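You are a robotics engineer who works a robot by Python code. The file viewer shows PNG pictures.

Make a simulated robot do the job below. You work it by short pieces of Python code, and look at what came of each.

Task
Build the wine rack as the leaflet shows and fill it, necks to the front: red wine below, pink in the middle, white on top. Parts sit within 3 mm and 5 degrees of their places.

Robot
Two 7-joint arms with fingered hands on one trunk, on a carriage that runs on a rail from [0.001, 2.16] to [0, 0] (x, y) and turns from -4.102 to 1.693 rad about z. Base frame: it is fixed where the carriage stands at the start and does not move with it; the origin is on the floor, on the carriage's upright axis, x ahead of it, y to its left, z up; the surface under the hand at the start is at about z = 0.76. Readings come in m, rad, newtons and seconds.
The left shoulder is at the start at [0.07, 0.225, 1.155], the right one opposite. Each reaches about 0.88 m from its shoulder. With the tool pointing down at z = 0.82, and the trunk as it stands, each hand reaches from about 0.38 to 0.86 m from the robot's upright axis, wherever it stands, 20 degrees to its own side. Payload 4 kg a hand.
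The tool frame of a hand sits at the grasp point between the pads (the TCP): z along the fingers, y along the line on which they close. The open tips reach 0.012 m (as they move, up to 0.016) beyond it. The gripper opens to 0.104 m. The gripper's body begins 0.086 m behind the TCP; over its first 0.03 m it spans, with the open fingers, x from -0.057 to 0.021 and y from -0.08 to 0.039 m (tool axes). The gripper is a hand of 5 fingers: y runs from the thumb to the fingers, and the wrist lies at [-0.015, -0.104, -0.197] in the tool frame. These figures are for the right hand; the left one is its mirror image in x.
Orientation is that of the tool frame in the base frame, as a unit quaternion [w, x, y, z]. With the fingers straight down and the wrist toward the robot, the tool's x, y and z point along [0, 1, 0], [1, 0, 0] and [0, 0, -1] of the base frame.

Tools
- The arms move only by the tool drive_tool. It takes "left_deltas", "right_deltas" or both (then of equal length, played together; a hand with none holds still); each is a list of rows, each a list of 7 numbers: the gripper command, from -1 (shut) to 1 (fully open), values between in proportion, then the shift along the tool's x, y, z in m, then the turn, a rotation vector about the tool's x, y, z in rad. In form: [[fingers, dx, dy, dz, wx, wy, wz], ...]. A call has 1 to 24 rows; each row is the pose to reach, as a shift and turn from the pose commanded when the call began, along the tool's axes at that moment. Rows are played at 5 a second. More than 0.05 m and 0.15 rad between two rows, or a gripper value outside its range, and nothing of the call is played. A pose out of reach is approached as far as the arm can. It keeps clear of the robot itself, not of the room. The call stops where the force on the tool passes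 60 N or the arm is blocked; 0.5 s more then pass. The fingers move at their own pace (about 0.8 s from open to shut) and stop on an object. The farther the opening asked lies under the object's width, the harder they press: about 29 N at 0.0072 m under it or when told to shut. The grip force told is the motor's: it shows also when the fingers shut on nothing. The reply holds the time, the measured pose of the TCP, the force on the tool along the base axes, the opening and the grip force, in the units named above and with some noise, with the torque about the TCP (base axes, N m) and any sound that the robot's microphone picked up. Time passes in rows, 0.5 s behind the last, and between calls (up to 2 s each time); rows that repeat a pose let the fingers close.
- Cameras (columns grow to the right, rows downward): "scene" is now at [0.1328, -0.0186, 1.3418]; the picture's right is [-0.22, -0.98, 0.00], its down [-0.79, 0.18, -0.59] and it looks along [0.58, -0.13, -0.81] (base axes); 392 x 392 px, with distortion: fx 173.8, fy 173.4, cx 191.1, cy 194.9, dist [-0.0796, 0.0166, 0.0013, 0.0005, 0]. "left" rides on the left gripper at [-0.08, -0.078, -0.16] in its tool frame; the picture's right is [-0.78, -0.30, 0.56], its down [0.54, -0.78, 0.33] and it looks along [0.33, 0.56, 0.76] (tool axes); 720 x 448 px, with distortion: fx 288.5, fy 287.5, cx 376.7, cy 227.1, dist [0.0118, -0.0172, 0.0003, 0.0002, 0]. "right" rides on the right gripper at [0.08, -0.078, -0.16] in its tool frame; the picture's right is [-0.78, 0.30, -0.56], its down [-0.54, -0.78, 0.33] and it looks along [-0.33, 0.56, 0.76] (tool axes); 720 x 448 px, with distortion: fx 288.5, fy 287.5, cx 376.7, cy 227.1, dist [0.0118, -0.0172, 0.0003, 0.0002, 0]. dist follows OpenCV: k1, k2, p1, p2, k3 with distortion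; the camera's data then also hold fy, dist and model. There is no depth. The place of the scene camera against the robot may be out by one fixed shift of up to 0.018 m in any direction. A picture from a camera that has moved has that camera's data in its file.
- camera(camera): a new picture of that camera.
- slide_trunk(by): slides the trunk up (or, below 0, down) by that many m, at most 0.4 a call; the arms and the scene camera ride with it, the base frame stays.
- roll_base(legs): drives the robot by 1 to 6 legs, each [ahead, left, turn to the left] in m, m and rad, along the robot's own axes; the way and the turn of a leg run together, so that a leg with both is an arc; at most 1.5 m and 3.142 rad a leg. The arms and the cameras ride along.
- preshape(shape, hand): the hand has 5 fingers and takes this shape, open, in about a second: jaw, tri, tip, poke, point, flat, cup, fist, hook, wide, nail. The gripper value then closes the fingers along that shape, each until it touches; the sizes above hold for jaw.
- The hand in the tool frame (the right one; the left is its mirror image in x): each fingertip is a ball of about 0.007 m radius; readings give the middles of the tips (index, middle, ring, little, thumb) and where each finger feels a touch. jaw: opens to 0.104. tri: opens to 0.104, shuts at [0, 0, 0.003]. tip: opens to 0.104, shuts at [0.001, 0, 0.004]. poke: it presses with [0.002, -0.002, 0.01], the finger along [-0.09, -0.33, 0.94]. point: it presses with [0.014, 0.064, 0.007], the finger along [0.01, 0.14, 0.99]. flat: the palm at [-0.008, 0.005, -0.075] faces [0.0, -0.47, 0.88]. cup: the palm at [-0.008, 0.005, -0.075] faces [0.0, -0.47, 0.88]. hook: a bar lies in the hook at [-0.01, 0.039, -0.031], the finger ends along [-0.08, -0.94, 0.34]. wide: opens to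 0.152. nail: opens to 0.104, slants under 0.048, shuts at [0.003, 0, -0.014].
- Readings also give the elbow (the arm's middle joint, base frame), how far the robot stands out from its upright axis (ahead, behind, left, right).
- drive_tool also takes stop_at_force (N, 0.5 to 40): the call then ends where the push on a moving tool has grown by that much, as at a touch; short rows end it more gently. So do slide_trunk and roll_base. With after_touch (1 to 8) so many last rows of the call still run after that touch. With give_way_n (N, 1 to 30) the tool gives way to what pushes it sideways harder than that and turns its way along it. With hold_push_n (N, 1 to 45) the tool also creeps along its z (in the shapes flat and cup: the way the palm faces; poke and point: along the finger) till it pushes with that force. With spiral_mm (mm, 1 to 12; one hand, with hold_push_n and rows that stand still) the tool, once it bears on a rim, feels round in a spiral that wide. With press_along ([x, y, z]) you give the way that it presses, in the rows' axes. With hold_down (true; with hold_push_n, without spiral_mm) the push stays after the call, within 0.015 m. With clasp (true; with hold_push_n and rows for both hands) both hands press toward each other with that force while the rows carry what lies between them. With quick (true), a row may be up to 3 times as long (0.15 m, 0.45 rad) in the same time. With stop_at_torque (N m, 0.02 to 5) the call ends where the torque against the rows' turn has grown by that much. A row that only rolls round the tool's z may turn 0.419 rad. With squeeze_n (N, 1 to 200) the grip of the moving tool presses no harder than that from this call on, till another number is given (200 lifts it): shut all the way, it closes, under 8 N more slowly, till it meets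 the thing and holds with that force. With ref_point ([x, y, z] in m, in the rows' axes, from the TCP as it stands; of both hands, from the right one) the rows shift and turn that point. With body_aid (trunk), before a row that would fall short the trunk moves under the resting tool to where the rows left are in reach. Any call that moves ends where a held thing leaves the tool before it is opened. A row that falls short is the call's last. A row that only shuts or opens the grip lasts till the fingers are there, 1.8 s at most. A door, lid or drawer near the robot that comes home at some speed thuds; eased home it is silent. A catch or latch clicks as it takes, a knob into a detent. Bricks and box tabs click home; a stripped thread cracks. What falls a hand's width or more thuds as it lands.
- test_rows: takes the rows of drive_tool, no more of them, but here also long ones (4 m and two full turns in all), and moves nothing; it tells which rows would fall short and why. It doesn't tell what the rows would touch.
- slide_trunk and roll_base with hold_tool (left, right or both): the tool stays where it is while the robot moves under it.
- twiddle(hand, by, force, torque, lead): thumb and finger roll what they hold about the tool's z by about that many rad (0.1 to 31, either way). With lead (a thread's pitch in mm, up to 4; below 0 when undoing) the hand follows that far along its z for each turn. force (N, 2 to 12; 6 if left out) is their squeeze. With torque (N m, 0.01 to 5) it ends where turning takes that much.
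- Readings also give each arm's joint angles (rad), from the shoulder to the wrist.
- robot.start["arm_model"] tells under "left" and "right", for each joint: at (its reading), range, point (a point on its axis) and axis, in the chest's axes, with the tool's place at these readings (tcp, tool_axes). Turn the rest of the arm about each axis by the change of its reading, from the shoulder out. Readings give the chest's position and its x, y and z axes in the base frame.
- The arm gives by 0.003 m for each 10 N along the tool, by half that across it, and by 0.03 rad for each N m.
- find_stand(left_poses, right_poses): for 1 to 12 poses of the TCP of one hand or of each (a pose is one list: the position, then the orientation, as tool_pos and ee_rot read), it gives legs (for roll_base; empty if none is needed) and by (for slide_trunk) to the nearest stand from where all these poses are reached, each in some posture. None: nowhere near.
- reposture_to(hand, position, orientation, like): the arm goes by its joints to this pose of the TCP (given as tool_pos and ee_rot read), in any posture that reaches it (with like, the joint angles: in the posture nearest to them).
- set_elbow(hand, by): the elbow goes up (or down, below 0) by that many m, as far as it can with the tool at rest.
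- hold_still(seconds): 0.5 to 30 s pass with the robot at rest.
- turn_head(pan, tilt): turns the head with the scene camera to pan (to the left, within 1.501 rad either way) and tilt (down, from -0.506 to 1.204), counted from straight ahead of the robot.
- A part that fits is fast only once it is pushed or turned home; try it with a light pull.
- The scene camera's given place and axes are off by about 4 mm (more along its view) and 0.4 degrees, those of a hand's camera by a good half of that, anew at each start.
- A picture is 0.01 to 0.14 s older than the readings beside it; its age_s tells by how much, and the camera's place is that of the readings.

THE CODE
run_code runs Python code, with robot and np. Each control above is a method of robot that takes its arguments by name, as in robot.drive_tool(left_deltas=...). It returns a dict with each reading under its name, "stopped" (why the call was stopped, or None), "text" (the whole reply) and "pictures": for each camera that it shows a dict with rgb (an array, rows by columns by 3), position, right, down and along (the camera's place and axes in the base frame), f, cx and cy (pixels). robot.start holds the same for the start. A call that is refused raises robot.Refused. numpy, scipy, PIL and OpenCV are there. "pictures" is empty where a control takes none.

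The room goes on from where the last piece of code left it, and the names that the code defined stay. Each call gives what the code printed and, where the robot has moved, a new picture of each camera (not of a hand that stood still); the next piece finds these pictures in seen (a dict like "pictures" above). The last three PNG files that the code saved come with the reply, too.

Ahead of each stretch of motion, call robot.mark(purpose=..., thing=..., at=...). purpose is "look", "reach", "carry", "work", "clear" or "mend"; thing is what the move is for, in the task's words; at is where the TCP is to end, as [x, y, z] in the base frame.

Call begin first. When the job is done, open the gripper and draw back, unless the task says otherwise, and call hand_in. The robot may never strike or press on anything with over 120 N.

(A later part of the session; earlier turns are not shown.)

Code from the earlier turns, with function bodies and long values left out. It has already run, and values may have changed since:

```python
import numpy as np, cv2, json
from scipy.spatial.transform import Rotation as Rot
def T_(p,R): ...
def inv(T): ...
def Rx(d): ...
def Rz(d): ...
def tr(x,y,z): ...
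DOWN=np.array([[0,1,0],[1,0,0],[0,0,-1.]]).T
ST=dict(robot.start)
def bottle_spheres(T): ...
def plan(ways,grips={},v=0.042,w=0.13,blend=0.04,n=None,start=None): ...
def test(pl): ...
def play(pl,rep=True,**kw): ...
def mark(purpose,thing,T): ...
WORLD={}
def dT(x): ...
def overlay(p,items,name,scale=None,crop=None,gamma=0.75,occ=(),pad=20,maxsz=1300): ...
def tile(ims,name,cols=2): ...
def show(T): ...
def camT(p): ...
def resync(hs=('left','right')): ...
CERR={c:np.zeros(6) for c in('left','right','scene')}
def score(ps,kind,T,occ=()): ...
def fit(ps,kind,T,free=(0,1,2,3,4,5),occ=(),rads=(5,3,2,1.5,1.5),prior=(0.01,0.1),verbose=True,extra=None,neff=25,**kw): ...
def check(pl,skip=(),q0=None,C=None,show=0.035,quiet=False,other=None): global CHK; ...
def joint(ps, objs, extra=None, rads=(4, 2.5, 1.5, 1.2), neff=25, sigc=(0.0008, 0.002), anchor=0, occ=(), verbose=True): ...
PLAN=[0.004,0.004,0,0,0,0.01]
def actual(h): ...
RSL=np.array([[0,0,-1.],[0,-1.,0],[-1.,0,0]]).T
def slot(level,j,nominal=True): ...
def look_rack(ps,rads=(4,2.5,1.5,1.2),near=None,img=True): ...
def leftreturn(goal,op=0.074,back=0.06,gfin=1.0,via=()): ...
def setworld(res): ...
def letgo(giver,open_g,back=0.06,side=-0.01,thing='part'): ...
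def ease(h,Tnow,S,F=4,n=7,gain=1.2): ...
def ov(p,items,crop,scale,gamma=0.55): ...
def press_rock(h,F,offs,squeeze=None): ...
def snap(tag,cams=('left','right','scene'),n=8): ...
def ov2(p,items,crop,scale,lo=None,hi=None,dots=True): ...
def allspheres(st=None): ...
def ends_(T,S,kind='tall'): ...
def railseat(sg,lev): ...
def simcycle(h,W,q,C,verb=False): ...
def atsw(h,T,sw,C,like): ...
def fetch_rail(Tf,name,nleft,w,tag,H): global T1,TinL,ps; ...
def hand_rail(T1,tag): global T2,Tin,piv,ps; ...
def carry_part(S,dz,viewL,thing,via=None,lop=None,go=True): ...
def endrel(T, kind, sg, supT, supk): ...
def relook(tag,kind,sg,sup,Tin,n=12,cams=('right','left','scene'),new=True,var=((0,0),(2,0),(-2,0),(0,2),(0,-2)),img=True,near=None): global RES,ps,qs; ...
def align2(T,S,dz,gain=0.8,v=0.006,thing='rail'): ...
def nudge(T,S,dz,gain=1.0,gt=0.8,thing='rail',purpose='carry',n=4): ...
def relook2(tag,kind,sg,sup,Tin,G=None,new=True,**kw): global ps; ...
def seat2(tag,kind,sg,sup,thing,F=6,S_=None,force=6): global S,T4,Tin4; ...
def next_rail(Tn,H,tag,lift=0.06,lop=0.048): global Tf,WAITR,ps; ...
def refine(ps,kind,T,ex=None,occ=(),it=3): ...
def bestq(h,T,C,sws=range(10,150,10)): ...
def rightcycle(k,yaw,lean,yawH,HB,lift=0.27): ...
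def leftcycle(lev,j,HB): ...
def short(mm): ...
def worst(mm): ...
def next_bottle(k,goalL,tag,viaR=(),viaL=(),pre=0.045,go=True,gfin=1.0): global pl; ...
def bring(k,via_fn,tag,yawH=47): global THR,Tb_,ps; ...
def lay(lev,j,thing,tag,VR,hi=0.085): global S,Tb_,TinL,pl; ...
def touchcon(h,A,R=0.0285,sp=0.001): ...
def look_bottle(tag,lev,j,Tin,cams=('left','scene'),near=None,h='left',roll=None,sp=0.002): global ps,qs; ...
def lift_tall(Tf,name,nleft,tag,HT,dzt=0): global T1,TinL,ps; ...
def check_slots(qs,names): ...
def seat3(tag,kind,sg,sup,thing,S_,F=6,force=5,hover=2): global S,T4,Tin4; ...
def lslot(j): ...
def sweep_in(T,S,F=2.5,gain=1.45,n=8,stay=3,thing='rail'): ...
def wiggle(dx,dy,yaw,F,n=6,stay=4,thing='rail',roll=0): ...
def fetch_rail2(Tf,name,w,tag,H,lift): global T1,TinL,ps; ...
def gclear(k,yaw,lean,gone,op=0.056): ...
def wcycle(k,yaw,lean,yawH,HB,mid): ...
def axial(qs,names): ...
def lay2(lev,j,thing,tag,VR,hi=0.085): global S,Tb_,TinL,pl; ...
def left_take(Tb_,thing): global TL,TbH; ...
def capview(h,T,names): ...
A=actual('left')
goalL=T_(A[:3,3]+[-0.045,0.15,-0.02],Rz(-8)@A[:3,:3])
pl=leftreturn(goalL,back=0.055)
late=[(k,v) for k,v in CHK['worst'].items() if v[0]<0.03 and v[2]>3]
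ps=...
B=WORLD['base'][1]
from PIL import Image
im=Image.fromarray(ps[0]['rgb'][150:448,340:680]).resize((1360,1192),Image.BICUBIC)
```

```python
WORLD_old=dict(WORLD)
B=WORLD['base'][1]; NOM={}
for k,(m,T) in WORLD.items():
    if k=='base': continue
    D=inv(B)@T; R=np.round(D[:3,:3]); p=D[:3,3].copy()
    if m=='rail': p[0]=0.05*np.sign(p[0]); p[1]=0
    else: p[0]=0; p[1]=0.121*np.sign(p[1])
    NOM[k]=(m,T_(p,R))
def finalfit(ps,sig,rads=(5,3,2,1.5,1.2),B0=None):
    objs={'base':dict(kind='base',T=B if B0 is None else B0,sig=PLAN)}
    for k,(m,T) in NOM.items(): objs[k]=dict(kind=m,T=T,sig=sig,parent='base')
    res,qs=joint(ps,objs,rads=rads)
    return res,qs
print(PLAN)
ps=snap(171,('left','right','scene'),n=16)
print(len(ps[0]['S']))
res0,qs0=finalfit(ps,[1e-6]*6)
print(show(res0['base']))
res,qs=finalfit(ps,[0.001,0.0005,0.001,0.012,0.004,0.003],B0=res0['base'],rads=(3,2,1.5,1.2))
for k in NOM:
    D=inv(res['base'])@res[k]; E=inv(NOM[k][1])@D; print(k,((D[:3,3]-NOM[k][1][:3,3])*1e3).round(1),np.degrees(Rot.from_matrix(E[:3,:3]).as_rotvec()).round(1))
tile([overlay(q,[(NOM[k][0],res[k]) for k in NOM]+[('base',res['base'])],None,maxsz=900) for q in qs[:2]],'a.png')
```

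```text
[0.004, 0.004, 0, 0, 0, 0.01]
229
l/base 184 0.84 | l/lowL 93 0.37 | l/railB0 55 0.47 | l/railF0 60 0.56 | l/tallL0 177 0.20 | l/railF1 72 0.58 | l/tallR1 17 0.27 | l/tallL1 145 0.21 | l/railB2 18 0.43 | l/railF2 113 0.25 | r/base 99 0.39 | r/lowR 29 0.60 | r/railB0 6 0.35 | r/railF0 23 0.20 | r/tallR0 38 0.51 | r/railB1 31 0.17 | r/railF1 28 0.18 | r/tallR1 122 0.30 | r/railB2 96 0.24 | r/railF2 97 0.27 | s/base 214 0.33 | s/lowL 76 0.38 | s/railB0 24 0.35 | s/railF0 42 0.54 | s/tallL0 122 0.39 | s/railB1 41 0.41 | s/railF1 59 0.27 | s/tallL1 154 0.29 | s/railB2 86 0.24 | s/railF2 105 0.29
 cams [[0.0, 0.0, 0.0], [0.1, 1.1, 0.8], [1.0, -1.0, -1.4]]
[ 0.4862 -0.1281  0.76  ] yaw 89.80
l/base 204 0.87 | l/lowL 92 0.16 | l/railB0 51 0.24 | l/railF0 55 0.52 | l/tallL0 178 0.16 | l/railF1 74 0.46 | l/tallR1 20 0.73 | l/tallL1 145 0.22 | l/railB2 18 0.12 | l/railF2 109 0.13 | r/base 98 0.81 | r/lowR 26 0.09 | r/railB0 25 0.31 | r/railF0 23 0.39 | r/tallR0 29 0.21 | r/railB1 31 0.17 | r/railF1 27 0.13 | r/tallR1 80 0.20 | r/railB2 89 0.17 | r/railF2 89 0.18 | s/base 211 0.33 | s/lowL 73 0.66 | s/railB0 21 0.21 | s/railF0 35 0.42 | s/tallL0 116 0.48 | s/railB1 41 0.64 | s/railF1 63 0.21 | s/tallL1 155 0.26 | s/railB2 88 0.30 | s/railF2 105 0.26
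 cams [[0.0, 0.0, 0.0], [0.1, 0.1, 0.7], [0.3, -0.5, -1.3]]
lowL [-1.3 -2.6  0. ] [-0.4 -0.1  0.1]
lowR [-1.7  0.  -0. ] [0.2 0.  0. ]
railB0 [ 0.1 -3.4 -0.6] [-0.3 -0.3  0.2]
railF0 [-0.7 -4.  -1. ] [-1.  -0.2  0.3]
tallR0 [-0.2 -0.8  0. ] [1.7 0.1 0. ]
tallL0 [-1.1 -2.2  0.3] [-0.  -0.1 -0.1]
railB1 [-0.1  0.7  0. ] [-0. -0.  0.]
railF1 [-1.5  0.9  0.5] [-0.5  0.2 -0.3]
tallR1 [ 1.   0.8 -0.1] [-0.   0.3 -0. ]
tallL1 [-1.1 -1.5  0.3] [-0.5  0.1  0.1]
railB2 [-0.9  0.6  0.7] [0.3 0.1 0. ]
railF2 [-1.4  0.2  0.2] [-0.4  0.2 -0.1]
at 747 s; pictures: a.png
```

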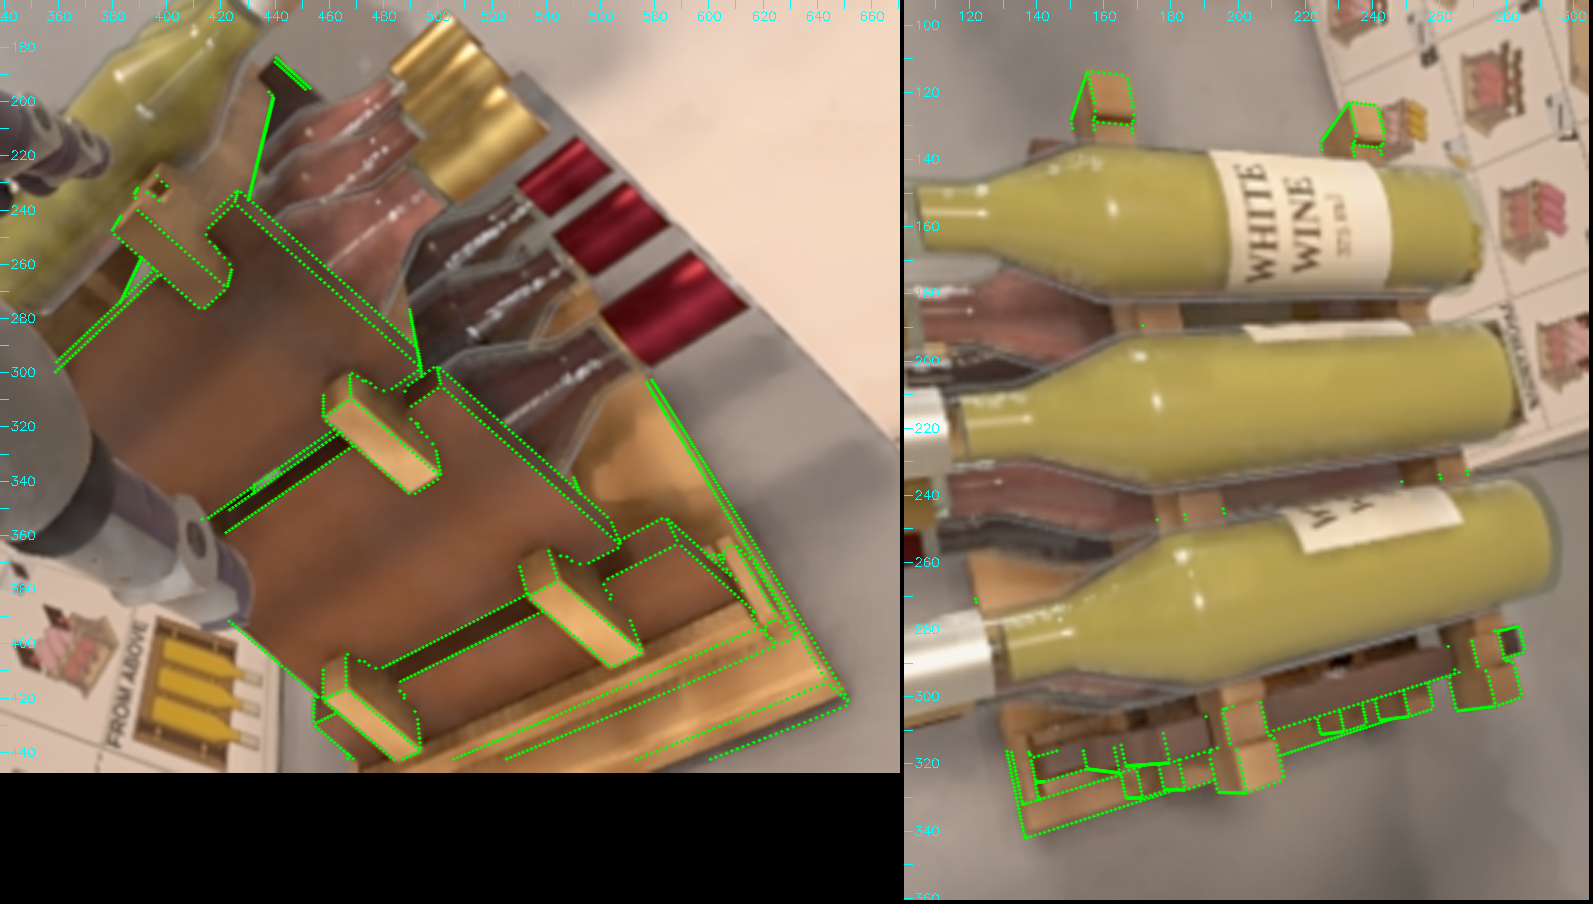

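```python
def finalfit2(ps,sig,Bq,rads=(5,3,2,1.5,1.2),sigc=(0.003,0.005)):
    objs={'base':dict(kind='base',T=Bq,sig=[1e-6]*6)}
    for k,(m,T) in NOM.items(): objs[k]=dict(kind=m,T=T,sig=sig,parent='base')
    return joint(ps,objs,rads=rads,anchor=-1,sigc=sigc)
Bq=res0['base']
r1,q1=finalfit2(ps,[1e-6]*6,Bq)
def asstart(qs):
    out=[]
    for q in qs:
        p=dict(q); p['T0']=camT(q)@inv(dT(CERR[q['cam']])); out.append(p)
    return out
r2,q2=finalfit2(asstart(q1),[0.001,0.0005,0.001,0.012,0.004,0.003],Bq,rads=(2.5,2,1.5,1.2))
def partreport(res):
    for k in NOM:
        D=inv(res['base'])@res[k]; E=inv(NOM[k][1])@D; print(k,((D[:3,3]-NOM[k][1][:3,3])*1e3).round(1),np.degrees(Rot.from_matrix(E[:3,:3]).as_rotvec()).round(1))
partreport(r2)
for q,p in zip(q2,ps):
    D=inv(p['T0']@dT(CERR[p['cam']]))@camT(q); print(q['cam'],((camT(q)[:3,3]-(p['T0']@dT(CERR[p['cam']]))[:3,3])*1e3).round(1),np.degrees(Rot.from_matrix(D[:3,:3]).as_rotvec()).round(2))
tile([overlay(q,[(NOM[k][0],r2[k]) for k in NOM]+[('base',r2['base'])],None,maxsz=900) for q in q2[:2]],'a.png')
```

```text
l/base 242 1.16 | l/lowL 93 0.31 | l/railB0 56 0.46 | l/railF0 60 0.56 | l/tallL0 176 0.17 | l/railF1 67 0.58 | l/tallR1 18 0.43 | l/tallL1 145 0.22 | l/railB2 19 0.21 | l/railF2 112 0.37 | r/base 98 0.36 | r/lowR 29 0.59 | r/railB0 6 0.37 | r/railF0 23 0.19 | r/tallR0 38 0.51 | r/railB1 31 0.18 | r/railF1 26 0.17 | r/tallR1 121 0.30 | r/railB2 96 0.25 | r/railF2 98 0.27 | s/base 217 0.36 | s/lowL 67 0.40 | s/railB0 25 0.43 | s/railF0 42 0.64 | s/tallL0 121 0.37 | s/railB1 37 0.46 | s/railF1 59 0.31 | s/tallL1 150 0.30 | s/railB2 90 0.26 | s/railF2 108 0.28
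 cams [[-0.7, -0.2, 0.6], [-0.0, 1.3, 0.9], [3.8, -1.9, -3.4]]
l/base 253 0.52 | l/lowL 90 0.13 | l/railB0 54 0.30 | l/railF0 58 0.59 | l/tallL0 178 0.15 | l/railF1 74 0.54 | l/tallR1 20 0.72 | l/tallL1 145 0.23 | l/railB2 19 0.11 | l/railF2 109 0.19 | r/base 94 0.18 | r/lowR 29 0.33 | r/railB0 6 0.30 | r/railF0 23 0.29 | r/tallR0 35 0.16 | r/railB1 31 0.14 | r/railF1 26 0.12 | r/tallR1 91 0.19 | r/railB2 95 0.19 | r/railF2 96 0.20 | s/base 212 0.36 | s/lowL 56 0.48 | s/railB0 27 0.41 | s/railF0 42 0.43 | s/tallL0 117 0.33 | s/railB1 37 0.37 | s/railF1 43 0.21 | s/tallL1 154 0.31 | s/railB2 77 0.17 | s/railF2 107 0.31
 cams [[0.3, -0.9, -2.2], [-0.2, -2.6, -1.3], [3.3, -0.4, -2.5]]
lowL [-1.5  0.4 -0.3] [0.  0.  0.1]
lowR [-1.7 -0.4 -0. ] [-0.8  0.   0. ]
railB0 [-0.   0.8 -0.3] [-0.2  0.   0.1]
railF0 [-0.7  0.2 -0.8] [-0.8  0.   0.2]
tallR0 [-0.2  0.3 -0. ] [-0.9 -0.  -0. ]
tallL0 [-1.2  0.3 -0.2] [ 0.5 -0.1 -0.1]
railB1 [-0.  -0.3  0.1] [-0.2 -0.   0. ]
railF1 [-0.9  0.5 -0.5] [-0.6 -0.   0. ]
tallR1 [ 1.   0.5 -0.2] [-0.3  0.1 -0. ]
tallL1 [-0.9 -0.2  0. ] [ 0.2  0.1 -0. ]
railB2 [-0.1  0.2  0.4] [ 0.2 -0.   0. ]
railF2 [-0.7  0.4 -0.2] [-0.3 -0.1 -0.1]
left [-1.2  1.2  1.2] [-0.07  0.11 -0.01]
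right [-0.2  1.3  0.4] [-0.32  0.2  -0.16]
scene [-3.3 -6.6  6.1] [-0.05 -0.48 -0.01]
at 747 s; pictures: a.png
```

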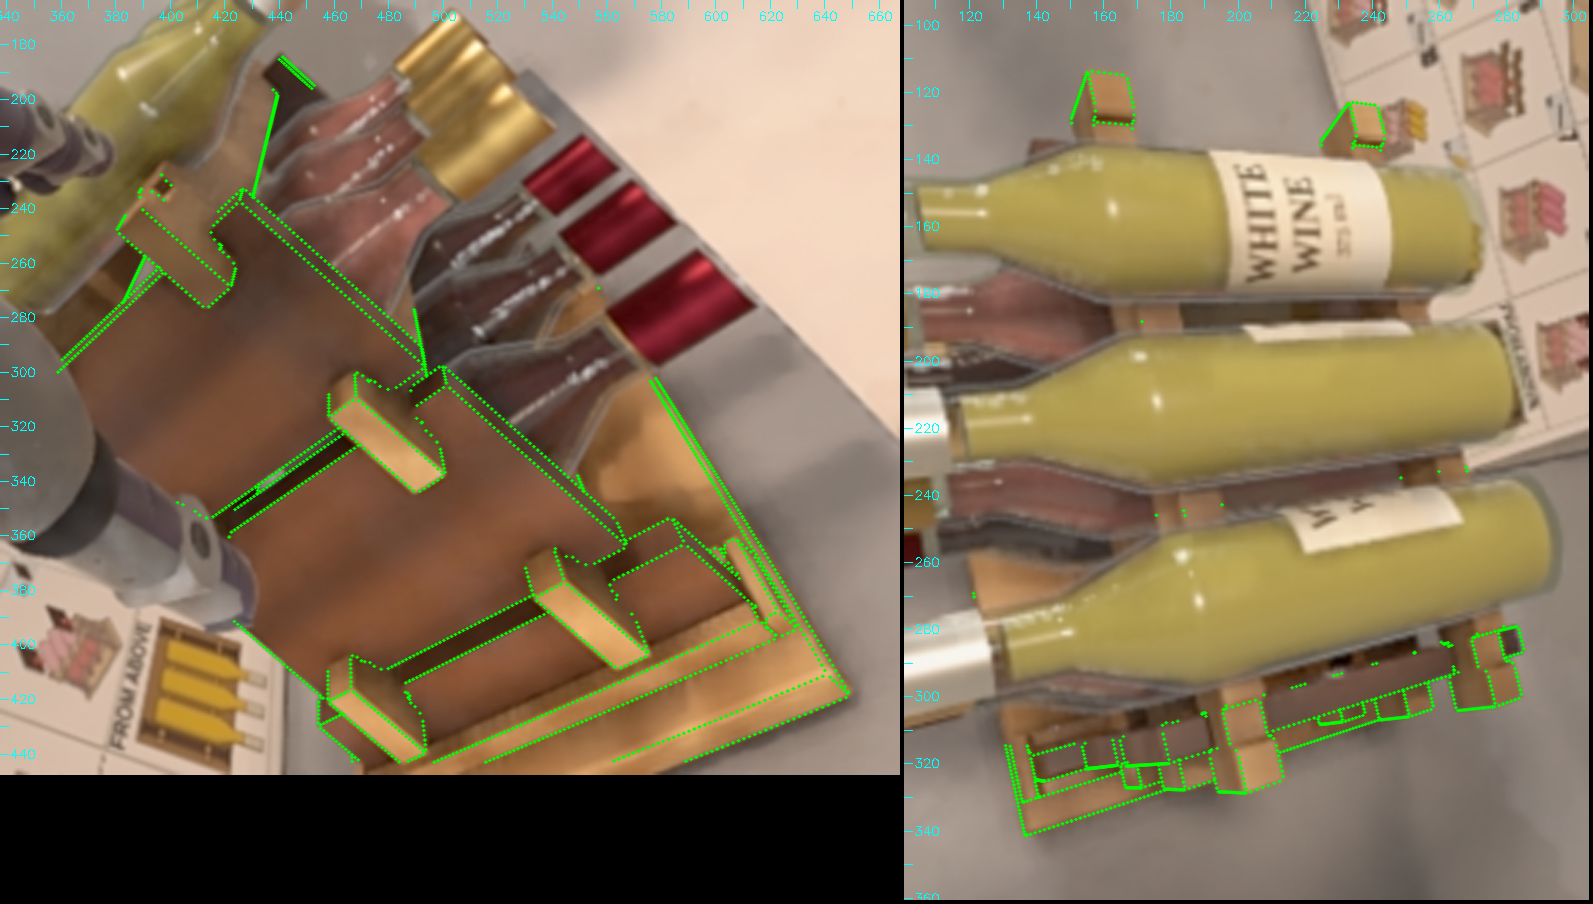

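```python
setworld(r2)
def nomslot(n):
    lev=int(n[1]); j={'R':-1,'M':0,'L':1}[n[2]]
    return Bq@T_([0.073,0.074*j,0.0592+0.1*lev+0.021-0.0144+0.030],RSL)
names=['s2R','s2M','s2L','s1R','s1M','s1L','s0R','s0M','s0L']
print(show(nomslot('s0M')),show(slot(0,0,False)))
def bsph(skip): return np.vstack([bottle_spheres(nomslot(m)) for m in names if m!=skip])
ims=[]
for n in names:
    S0_=nomslot(n); out=[]
    for q in q2:
        qq=dict(q,S=np.vstack([q['S'],bsph(n)])); 
        best=None
        for d0 in (-0.002,0,0.002):
            try:
                T=fit([qq],'cap',S0_@tr(0,0,d0),free=(0,1,2),rads=(3,2,1.5),prior=[0.0005,0.0005,0.005,1,1,1],occ=list(WORLD.values()),verbose=False); sc=score([qq],'cap',T,list(WORLD.values()))
                if best is None or sc>best[0]: best=(sc,T)
            except Exception as e: pass
        if best and best[0]>0.3:
            out.append('%s %s sc %.2f'%(q['cam'],((inv(Bq)@best[1])[:3,3]*1e3-(inv(Bq)@S0_)[:3,3]*1e3).round(1),best[0]))
    print(n,out)
tile([overlay(dict(q),[('cap',nomslot(n)) for n in names],None,maxsz=900) for q in q2[:2]],'a.png')
```

```text
[ 0.5592 -0.1283  0.8558] yaw -90.20 [ 0.5589 -0.1278  0.8558] yaw -90.19
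s2R ['right [-1.7  0.5  0.5] sc 0.62', 'scene [-2.8 -0.2  0.1] sc 0.54']
s2M ['right [-1.1  0.5  0.7] sc 0.52', 'scene [-1.9 -0.4  0.2] sc 0.68']
s2L ['left [-1.1 -0.  -0.1] sc 0.89', 'right [-1.5  0.1  0.6] sc 0.49', 'scene [-2.9 -0.6  0.2] sc 0.85']
s1R ['left [-2.  -0.   0.5] sc 0.63', 'scene [-1.3 -0.1  0. ] sc 0.86']
s1M ['left [-1.1  1.  -2.6] sc 0.75', 'right [-0.5 -0.3  0. ] sc 0.80', 'scene [-1.3 -0.5  0.2] sc 0.81']
s1L ['left [ 0.9  0.3 -0.2] sc 0.73', 'right [1.5 0.5 0.5] sc 0.81', 'scene [-0.3  0.1  0. ] sc 0.91']
s0R ['left [-0.3  0.2 -0.4] sc 0.96', 'scene [ 2.4  0.2 -0.1] sc 0.84']
s0M ['left [-2.3  0.2 -0.3] sc 0.95', 'right [-1.1  0.8  0.2] sc 0.96', 'scene [-1.4  0.4 -0.2] sc 0.91']
s0L ['left [-1.9  0.6 -0.4] sc 0.93', 'right [-0.8  0.   0.1] sc 0.89', 'scene [-1.3  0.4 -0.1] sc 0.91']
at 747 s; pictures: a.png
```

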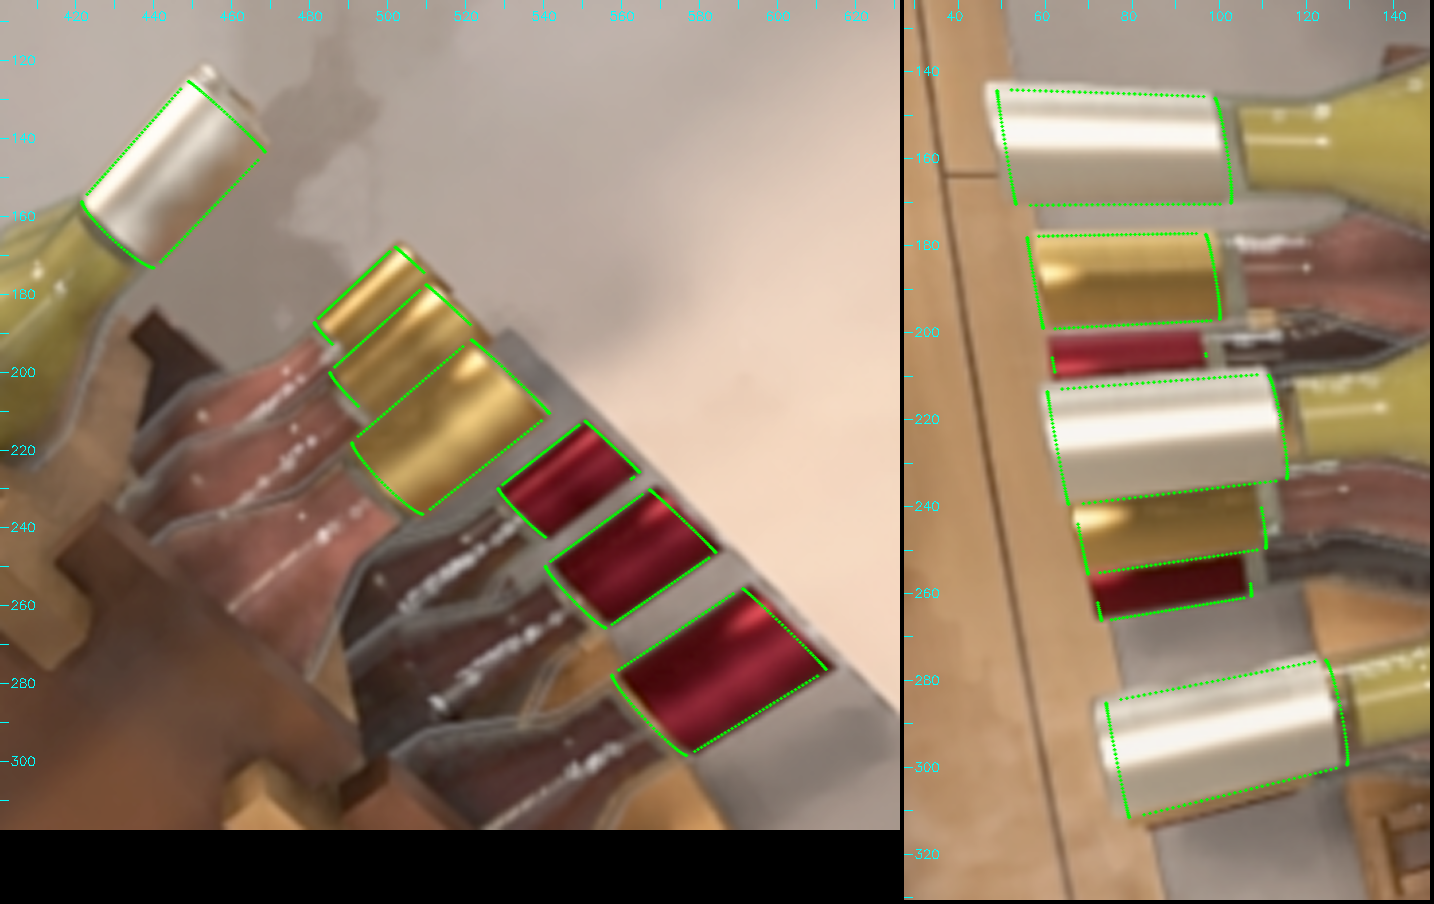

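```python
resync()
goalR=T_([0.43,-0.36,1.25],Rz(45)@Rx(-10)@DOWN)
pl=plan({'right':goalR},grips={'right':1.0},v=0.03,w=0.1); check(pl)
if test(pl) and min(v[0] for v in CHK['worst'].values())>0.04:
    mark('clear','wine rack',goalR); play(pl)
ps=snap(172,('left','right','scene'),n=16)
r1,q1=finalfit2(ps,[1e-6]*6,Bq)
r2,q2=finalfit2(asstart(q1),[0.001,0.0005,0.001,0.012,0.004,0.003],Bq,rads=(2.5,2,1.5,1.2))
partreport(r2)
for n in names:
    S0_=nomslot(n); out=[]
    for q in q2[:2]:
        qq=dict(q,S=np.vstack([q['S'],bsph(n)])); best=None
        for d0 in (-0.002,0,0.002):
            try:
                T=fit([qq],'cap',S0_@tr(0,0,d0),free=(0,1,2),rads=(3,2,1.5),prior=[0.0005,0.0005,0.005,1,1,1],occ=list(WORLD.values()),verbose=False); sc=score([qq],'cap',T,list(WORLD.values()))
                if best is None or sc>best[0]: best=(sc,T)
            except Exception as e: pass
        if best and best[0]>0.3: out.append('%s %s sc %.2f'%(q['cam'],((inv(Bq)@best[1])[:3,3]*1e3-(inv(Bq)@S0_)[:3,3]*1e3).round(1),best[0]))
    print(n,out)
print(ST['left_opening'],ST['right_opening'],ST['left_touch'],ST['right_touch'])
tile([overlay(q2[1],[(NOM[k][0],r2[k]) for k in NOM]+[('base',r2['base'])]+[('cap',nomslot(n)) for n in names],None,maxsz=1000)],'a.png')
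```

```text
rows 7 self (0.346, 'upper', 'upper', 0)
  right margin 0.53 err 0.0001 0.000 q [ 0.72  1.85 -0.7   1.87  2.12 -0.96 -0.85] sw 98 elbow [ 0.02 -0.43  1.45]
  near: []
  test: every row is in reach
right pos [ 0.4302 -0.3613  1.2491] off mm [ 0.2 -1.3 -0.9] deg [-0.1  0.1  0.5] F [0.0, -0.1, 0.4] M [0.0, 0.0, 0.01] open 0.1035 grip 0.1 q [ 0.76  1.84 -0.72  1.86  2.11 -0.98 -0.85] elbow [ 0.03 -0.43  1.45]
   t: 749.6 | right joints allow a turn about the tool's z of: [0.698, -1.222] | chest position: [0.0002, 0.121, 1.3782]
l/base 231 1.08 | l/lowL 92 0.27 | l/railB0 54 0.31 | l/railF0 56 0.60 | l/tallL0 177 0.24 | l/railF1 66 0.55 | l/tallR1 19 0.79 | l/tallL1 147 0.25 | l/railB2 19 0.12 | l/railF2 113 0.45 | r/base 266 0.56 | r/lowR 100 0.54 | r/railB0 37 0.47 | r/railF0 41 0.31 | r/tallR0 120 0.35 | r/railB1 51 0.20 | r/railF1 54 0.34 | r/tallR1 175 0.42 | r/railB2 78 0.27 | r/railF2 78 0.30 | s/base 205 0.25 | s/lowL 72 0.37 | s/railB0 27 0.13 | s/railF0 36 0.50 | s/tallL0 118 0.37 | s/railB1 35 0.28 | s/railF1 53 0.25 | s/tallL1 149 0.33 | s/railB2 92 0.25 | s/railF2 110 0.24
 cams [[-1.3, 1.0, 0.7], [0.4, -0.1, 2.3], [2.5, -2.7, -1.0]]
l/base 251 0.55 | l/lowL 90 0.15 | l/railB0 54 0.38 | l/railF0 54 0.60 | l/tallL0 177 0.14 | l/railF1 71 0.59 | l/tallR1 18 0.58 | l/tallL1 148 0.24 | l/railB2 19 0.10 | l/railF2 110 0.19 | r/base 264 0.58 | r/lowR 111 0.43 | r/railB0 38 0.49 | r/railF0 54 0.48 | r/tallR0 127 0.23 | r/railB1 55 0.20 | r/railF1 55 0.14 | r/tallR1 180 0.22 | r/railB2 81 0.29 | r/railF2 86 0.26 | s/base 203 0.24 | s/lowL 56 0.33 | s/railB0 26 0.16 | s/railF0 33 0.34 | s/tallL0 118 0.37 | s/railB1 35 0.25 | s/railF1 41 0.20 | s/tallL1 143 0.33 | s/railB2 89 0.29 | s/railF2 107 0.30
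 cams [[0.8, -1.0, -2.1], [0.6, -0.4, -4.4], [2.1, -1.0, -0.9]]
lowL [-1.4  0.3 -0.3] [ 0.1 -0.1  0.1]
lowR [-0.9  1.2  0. ] [ 0.4 -0.   0. ]
railB0 [ 0.3  0.1 -0.6] [ 0.1 -0.   0.1]
railF0 [-0.   0.2 -0.8] [-0.4  0.1  0.2]
tallR0 [-0.9  0.8 -0. ] [ 0.3 -0.1 -0. ]
tallL0 [-1.1  0.2 -0.2] [ 0.5 -0.2 -0.1]
railB1 [-0.1 -0.   0.2] [ 0.2  0.  -0. ]
railF1 [-0.5 -0.1 -0.8] [-0.7 -0.1  0. ]
tallR1 [ 0.3  1.3 -0.1] [-0.4 -0.1 -0.1]
tallL1 [-0.6 -0.4  0. ] [ 0.1  0.  -0. ]
railB2 [0.2 0.2 0.4] [-0.1 -0.   0. ]
railF2 [-0.3  0.2 -0.2] [-0.9 -0.1 -0.1]
s2R ['right [-1.1  0.6  0.6] sc 0.49']
s2M ['right [0.2 0.4 0.4] sc 0.56']
s2L ['left [-1.1  0.   0.1] sc 0.82', 'right [-0.   0.2  0.1] sc 0.57']
s1R ['left [ 3.3  0.4 -1.9] sc 0.77', 'right [-0.4  0.5  0.2] sc 0.64']
s1M ['left [-1.6  0.9 -2.5] sc 0.80', 'right [-0.4  1.3  1. ] sc 0.73']
s1L ['left [ 0.8  0.5 -0.1] sc 0.70', 'right [2.  0.6 0.4] sc 0.96']
s0R ['left [-0.7 -0.1 -0.1] sc 0.95', 'right [1.3 1.2 0.1] sc 0.94']
s0M ['left [-2.6  0.2 -0.2] sc 0.91', 'right [-0.6  0.6  0.2] sc 0.97']
s0L ['left [-2.   0.7 -0.4] sc 0.93', 'right [0.1 0.3 0.1] sc 0.90']
0.103 0.1035 None None
at 750 s; pictures: scene, right, a.png
```

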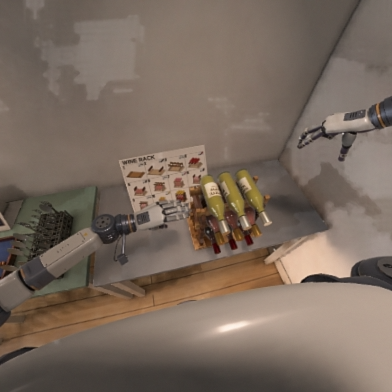

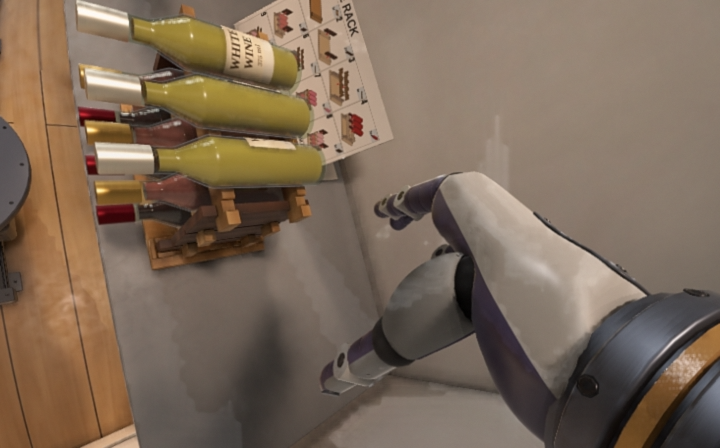

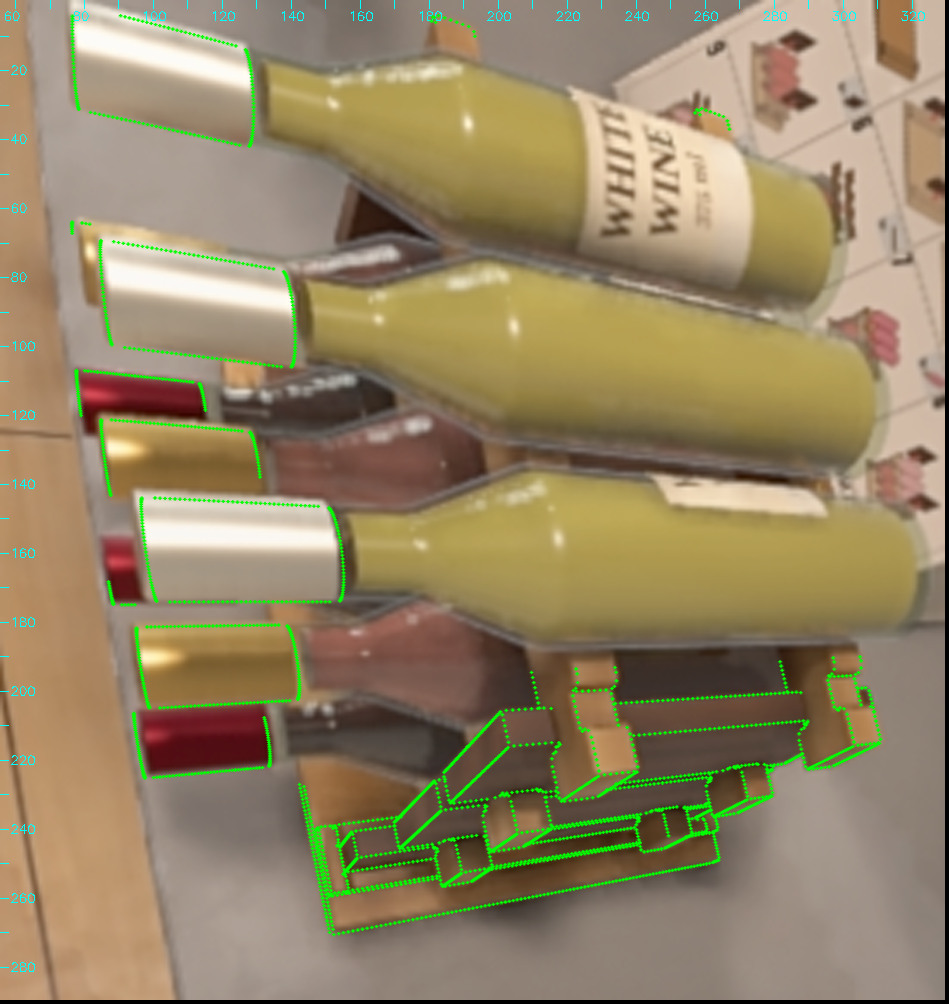

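Request:
hand_in()

```text
Handed in.
```

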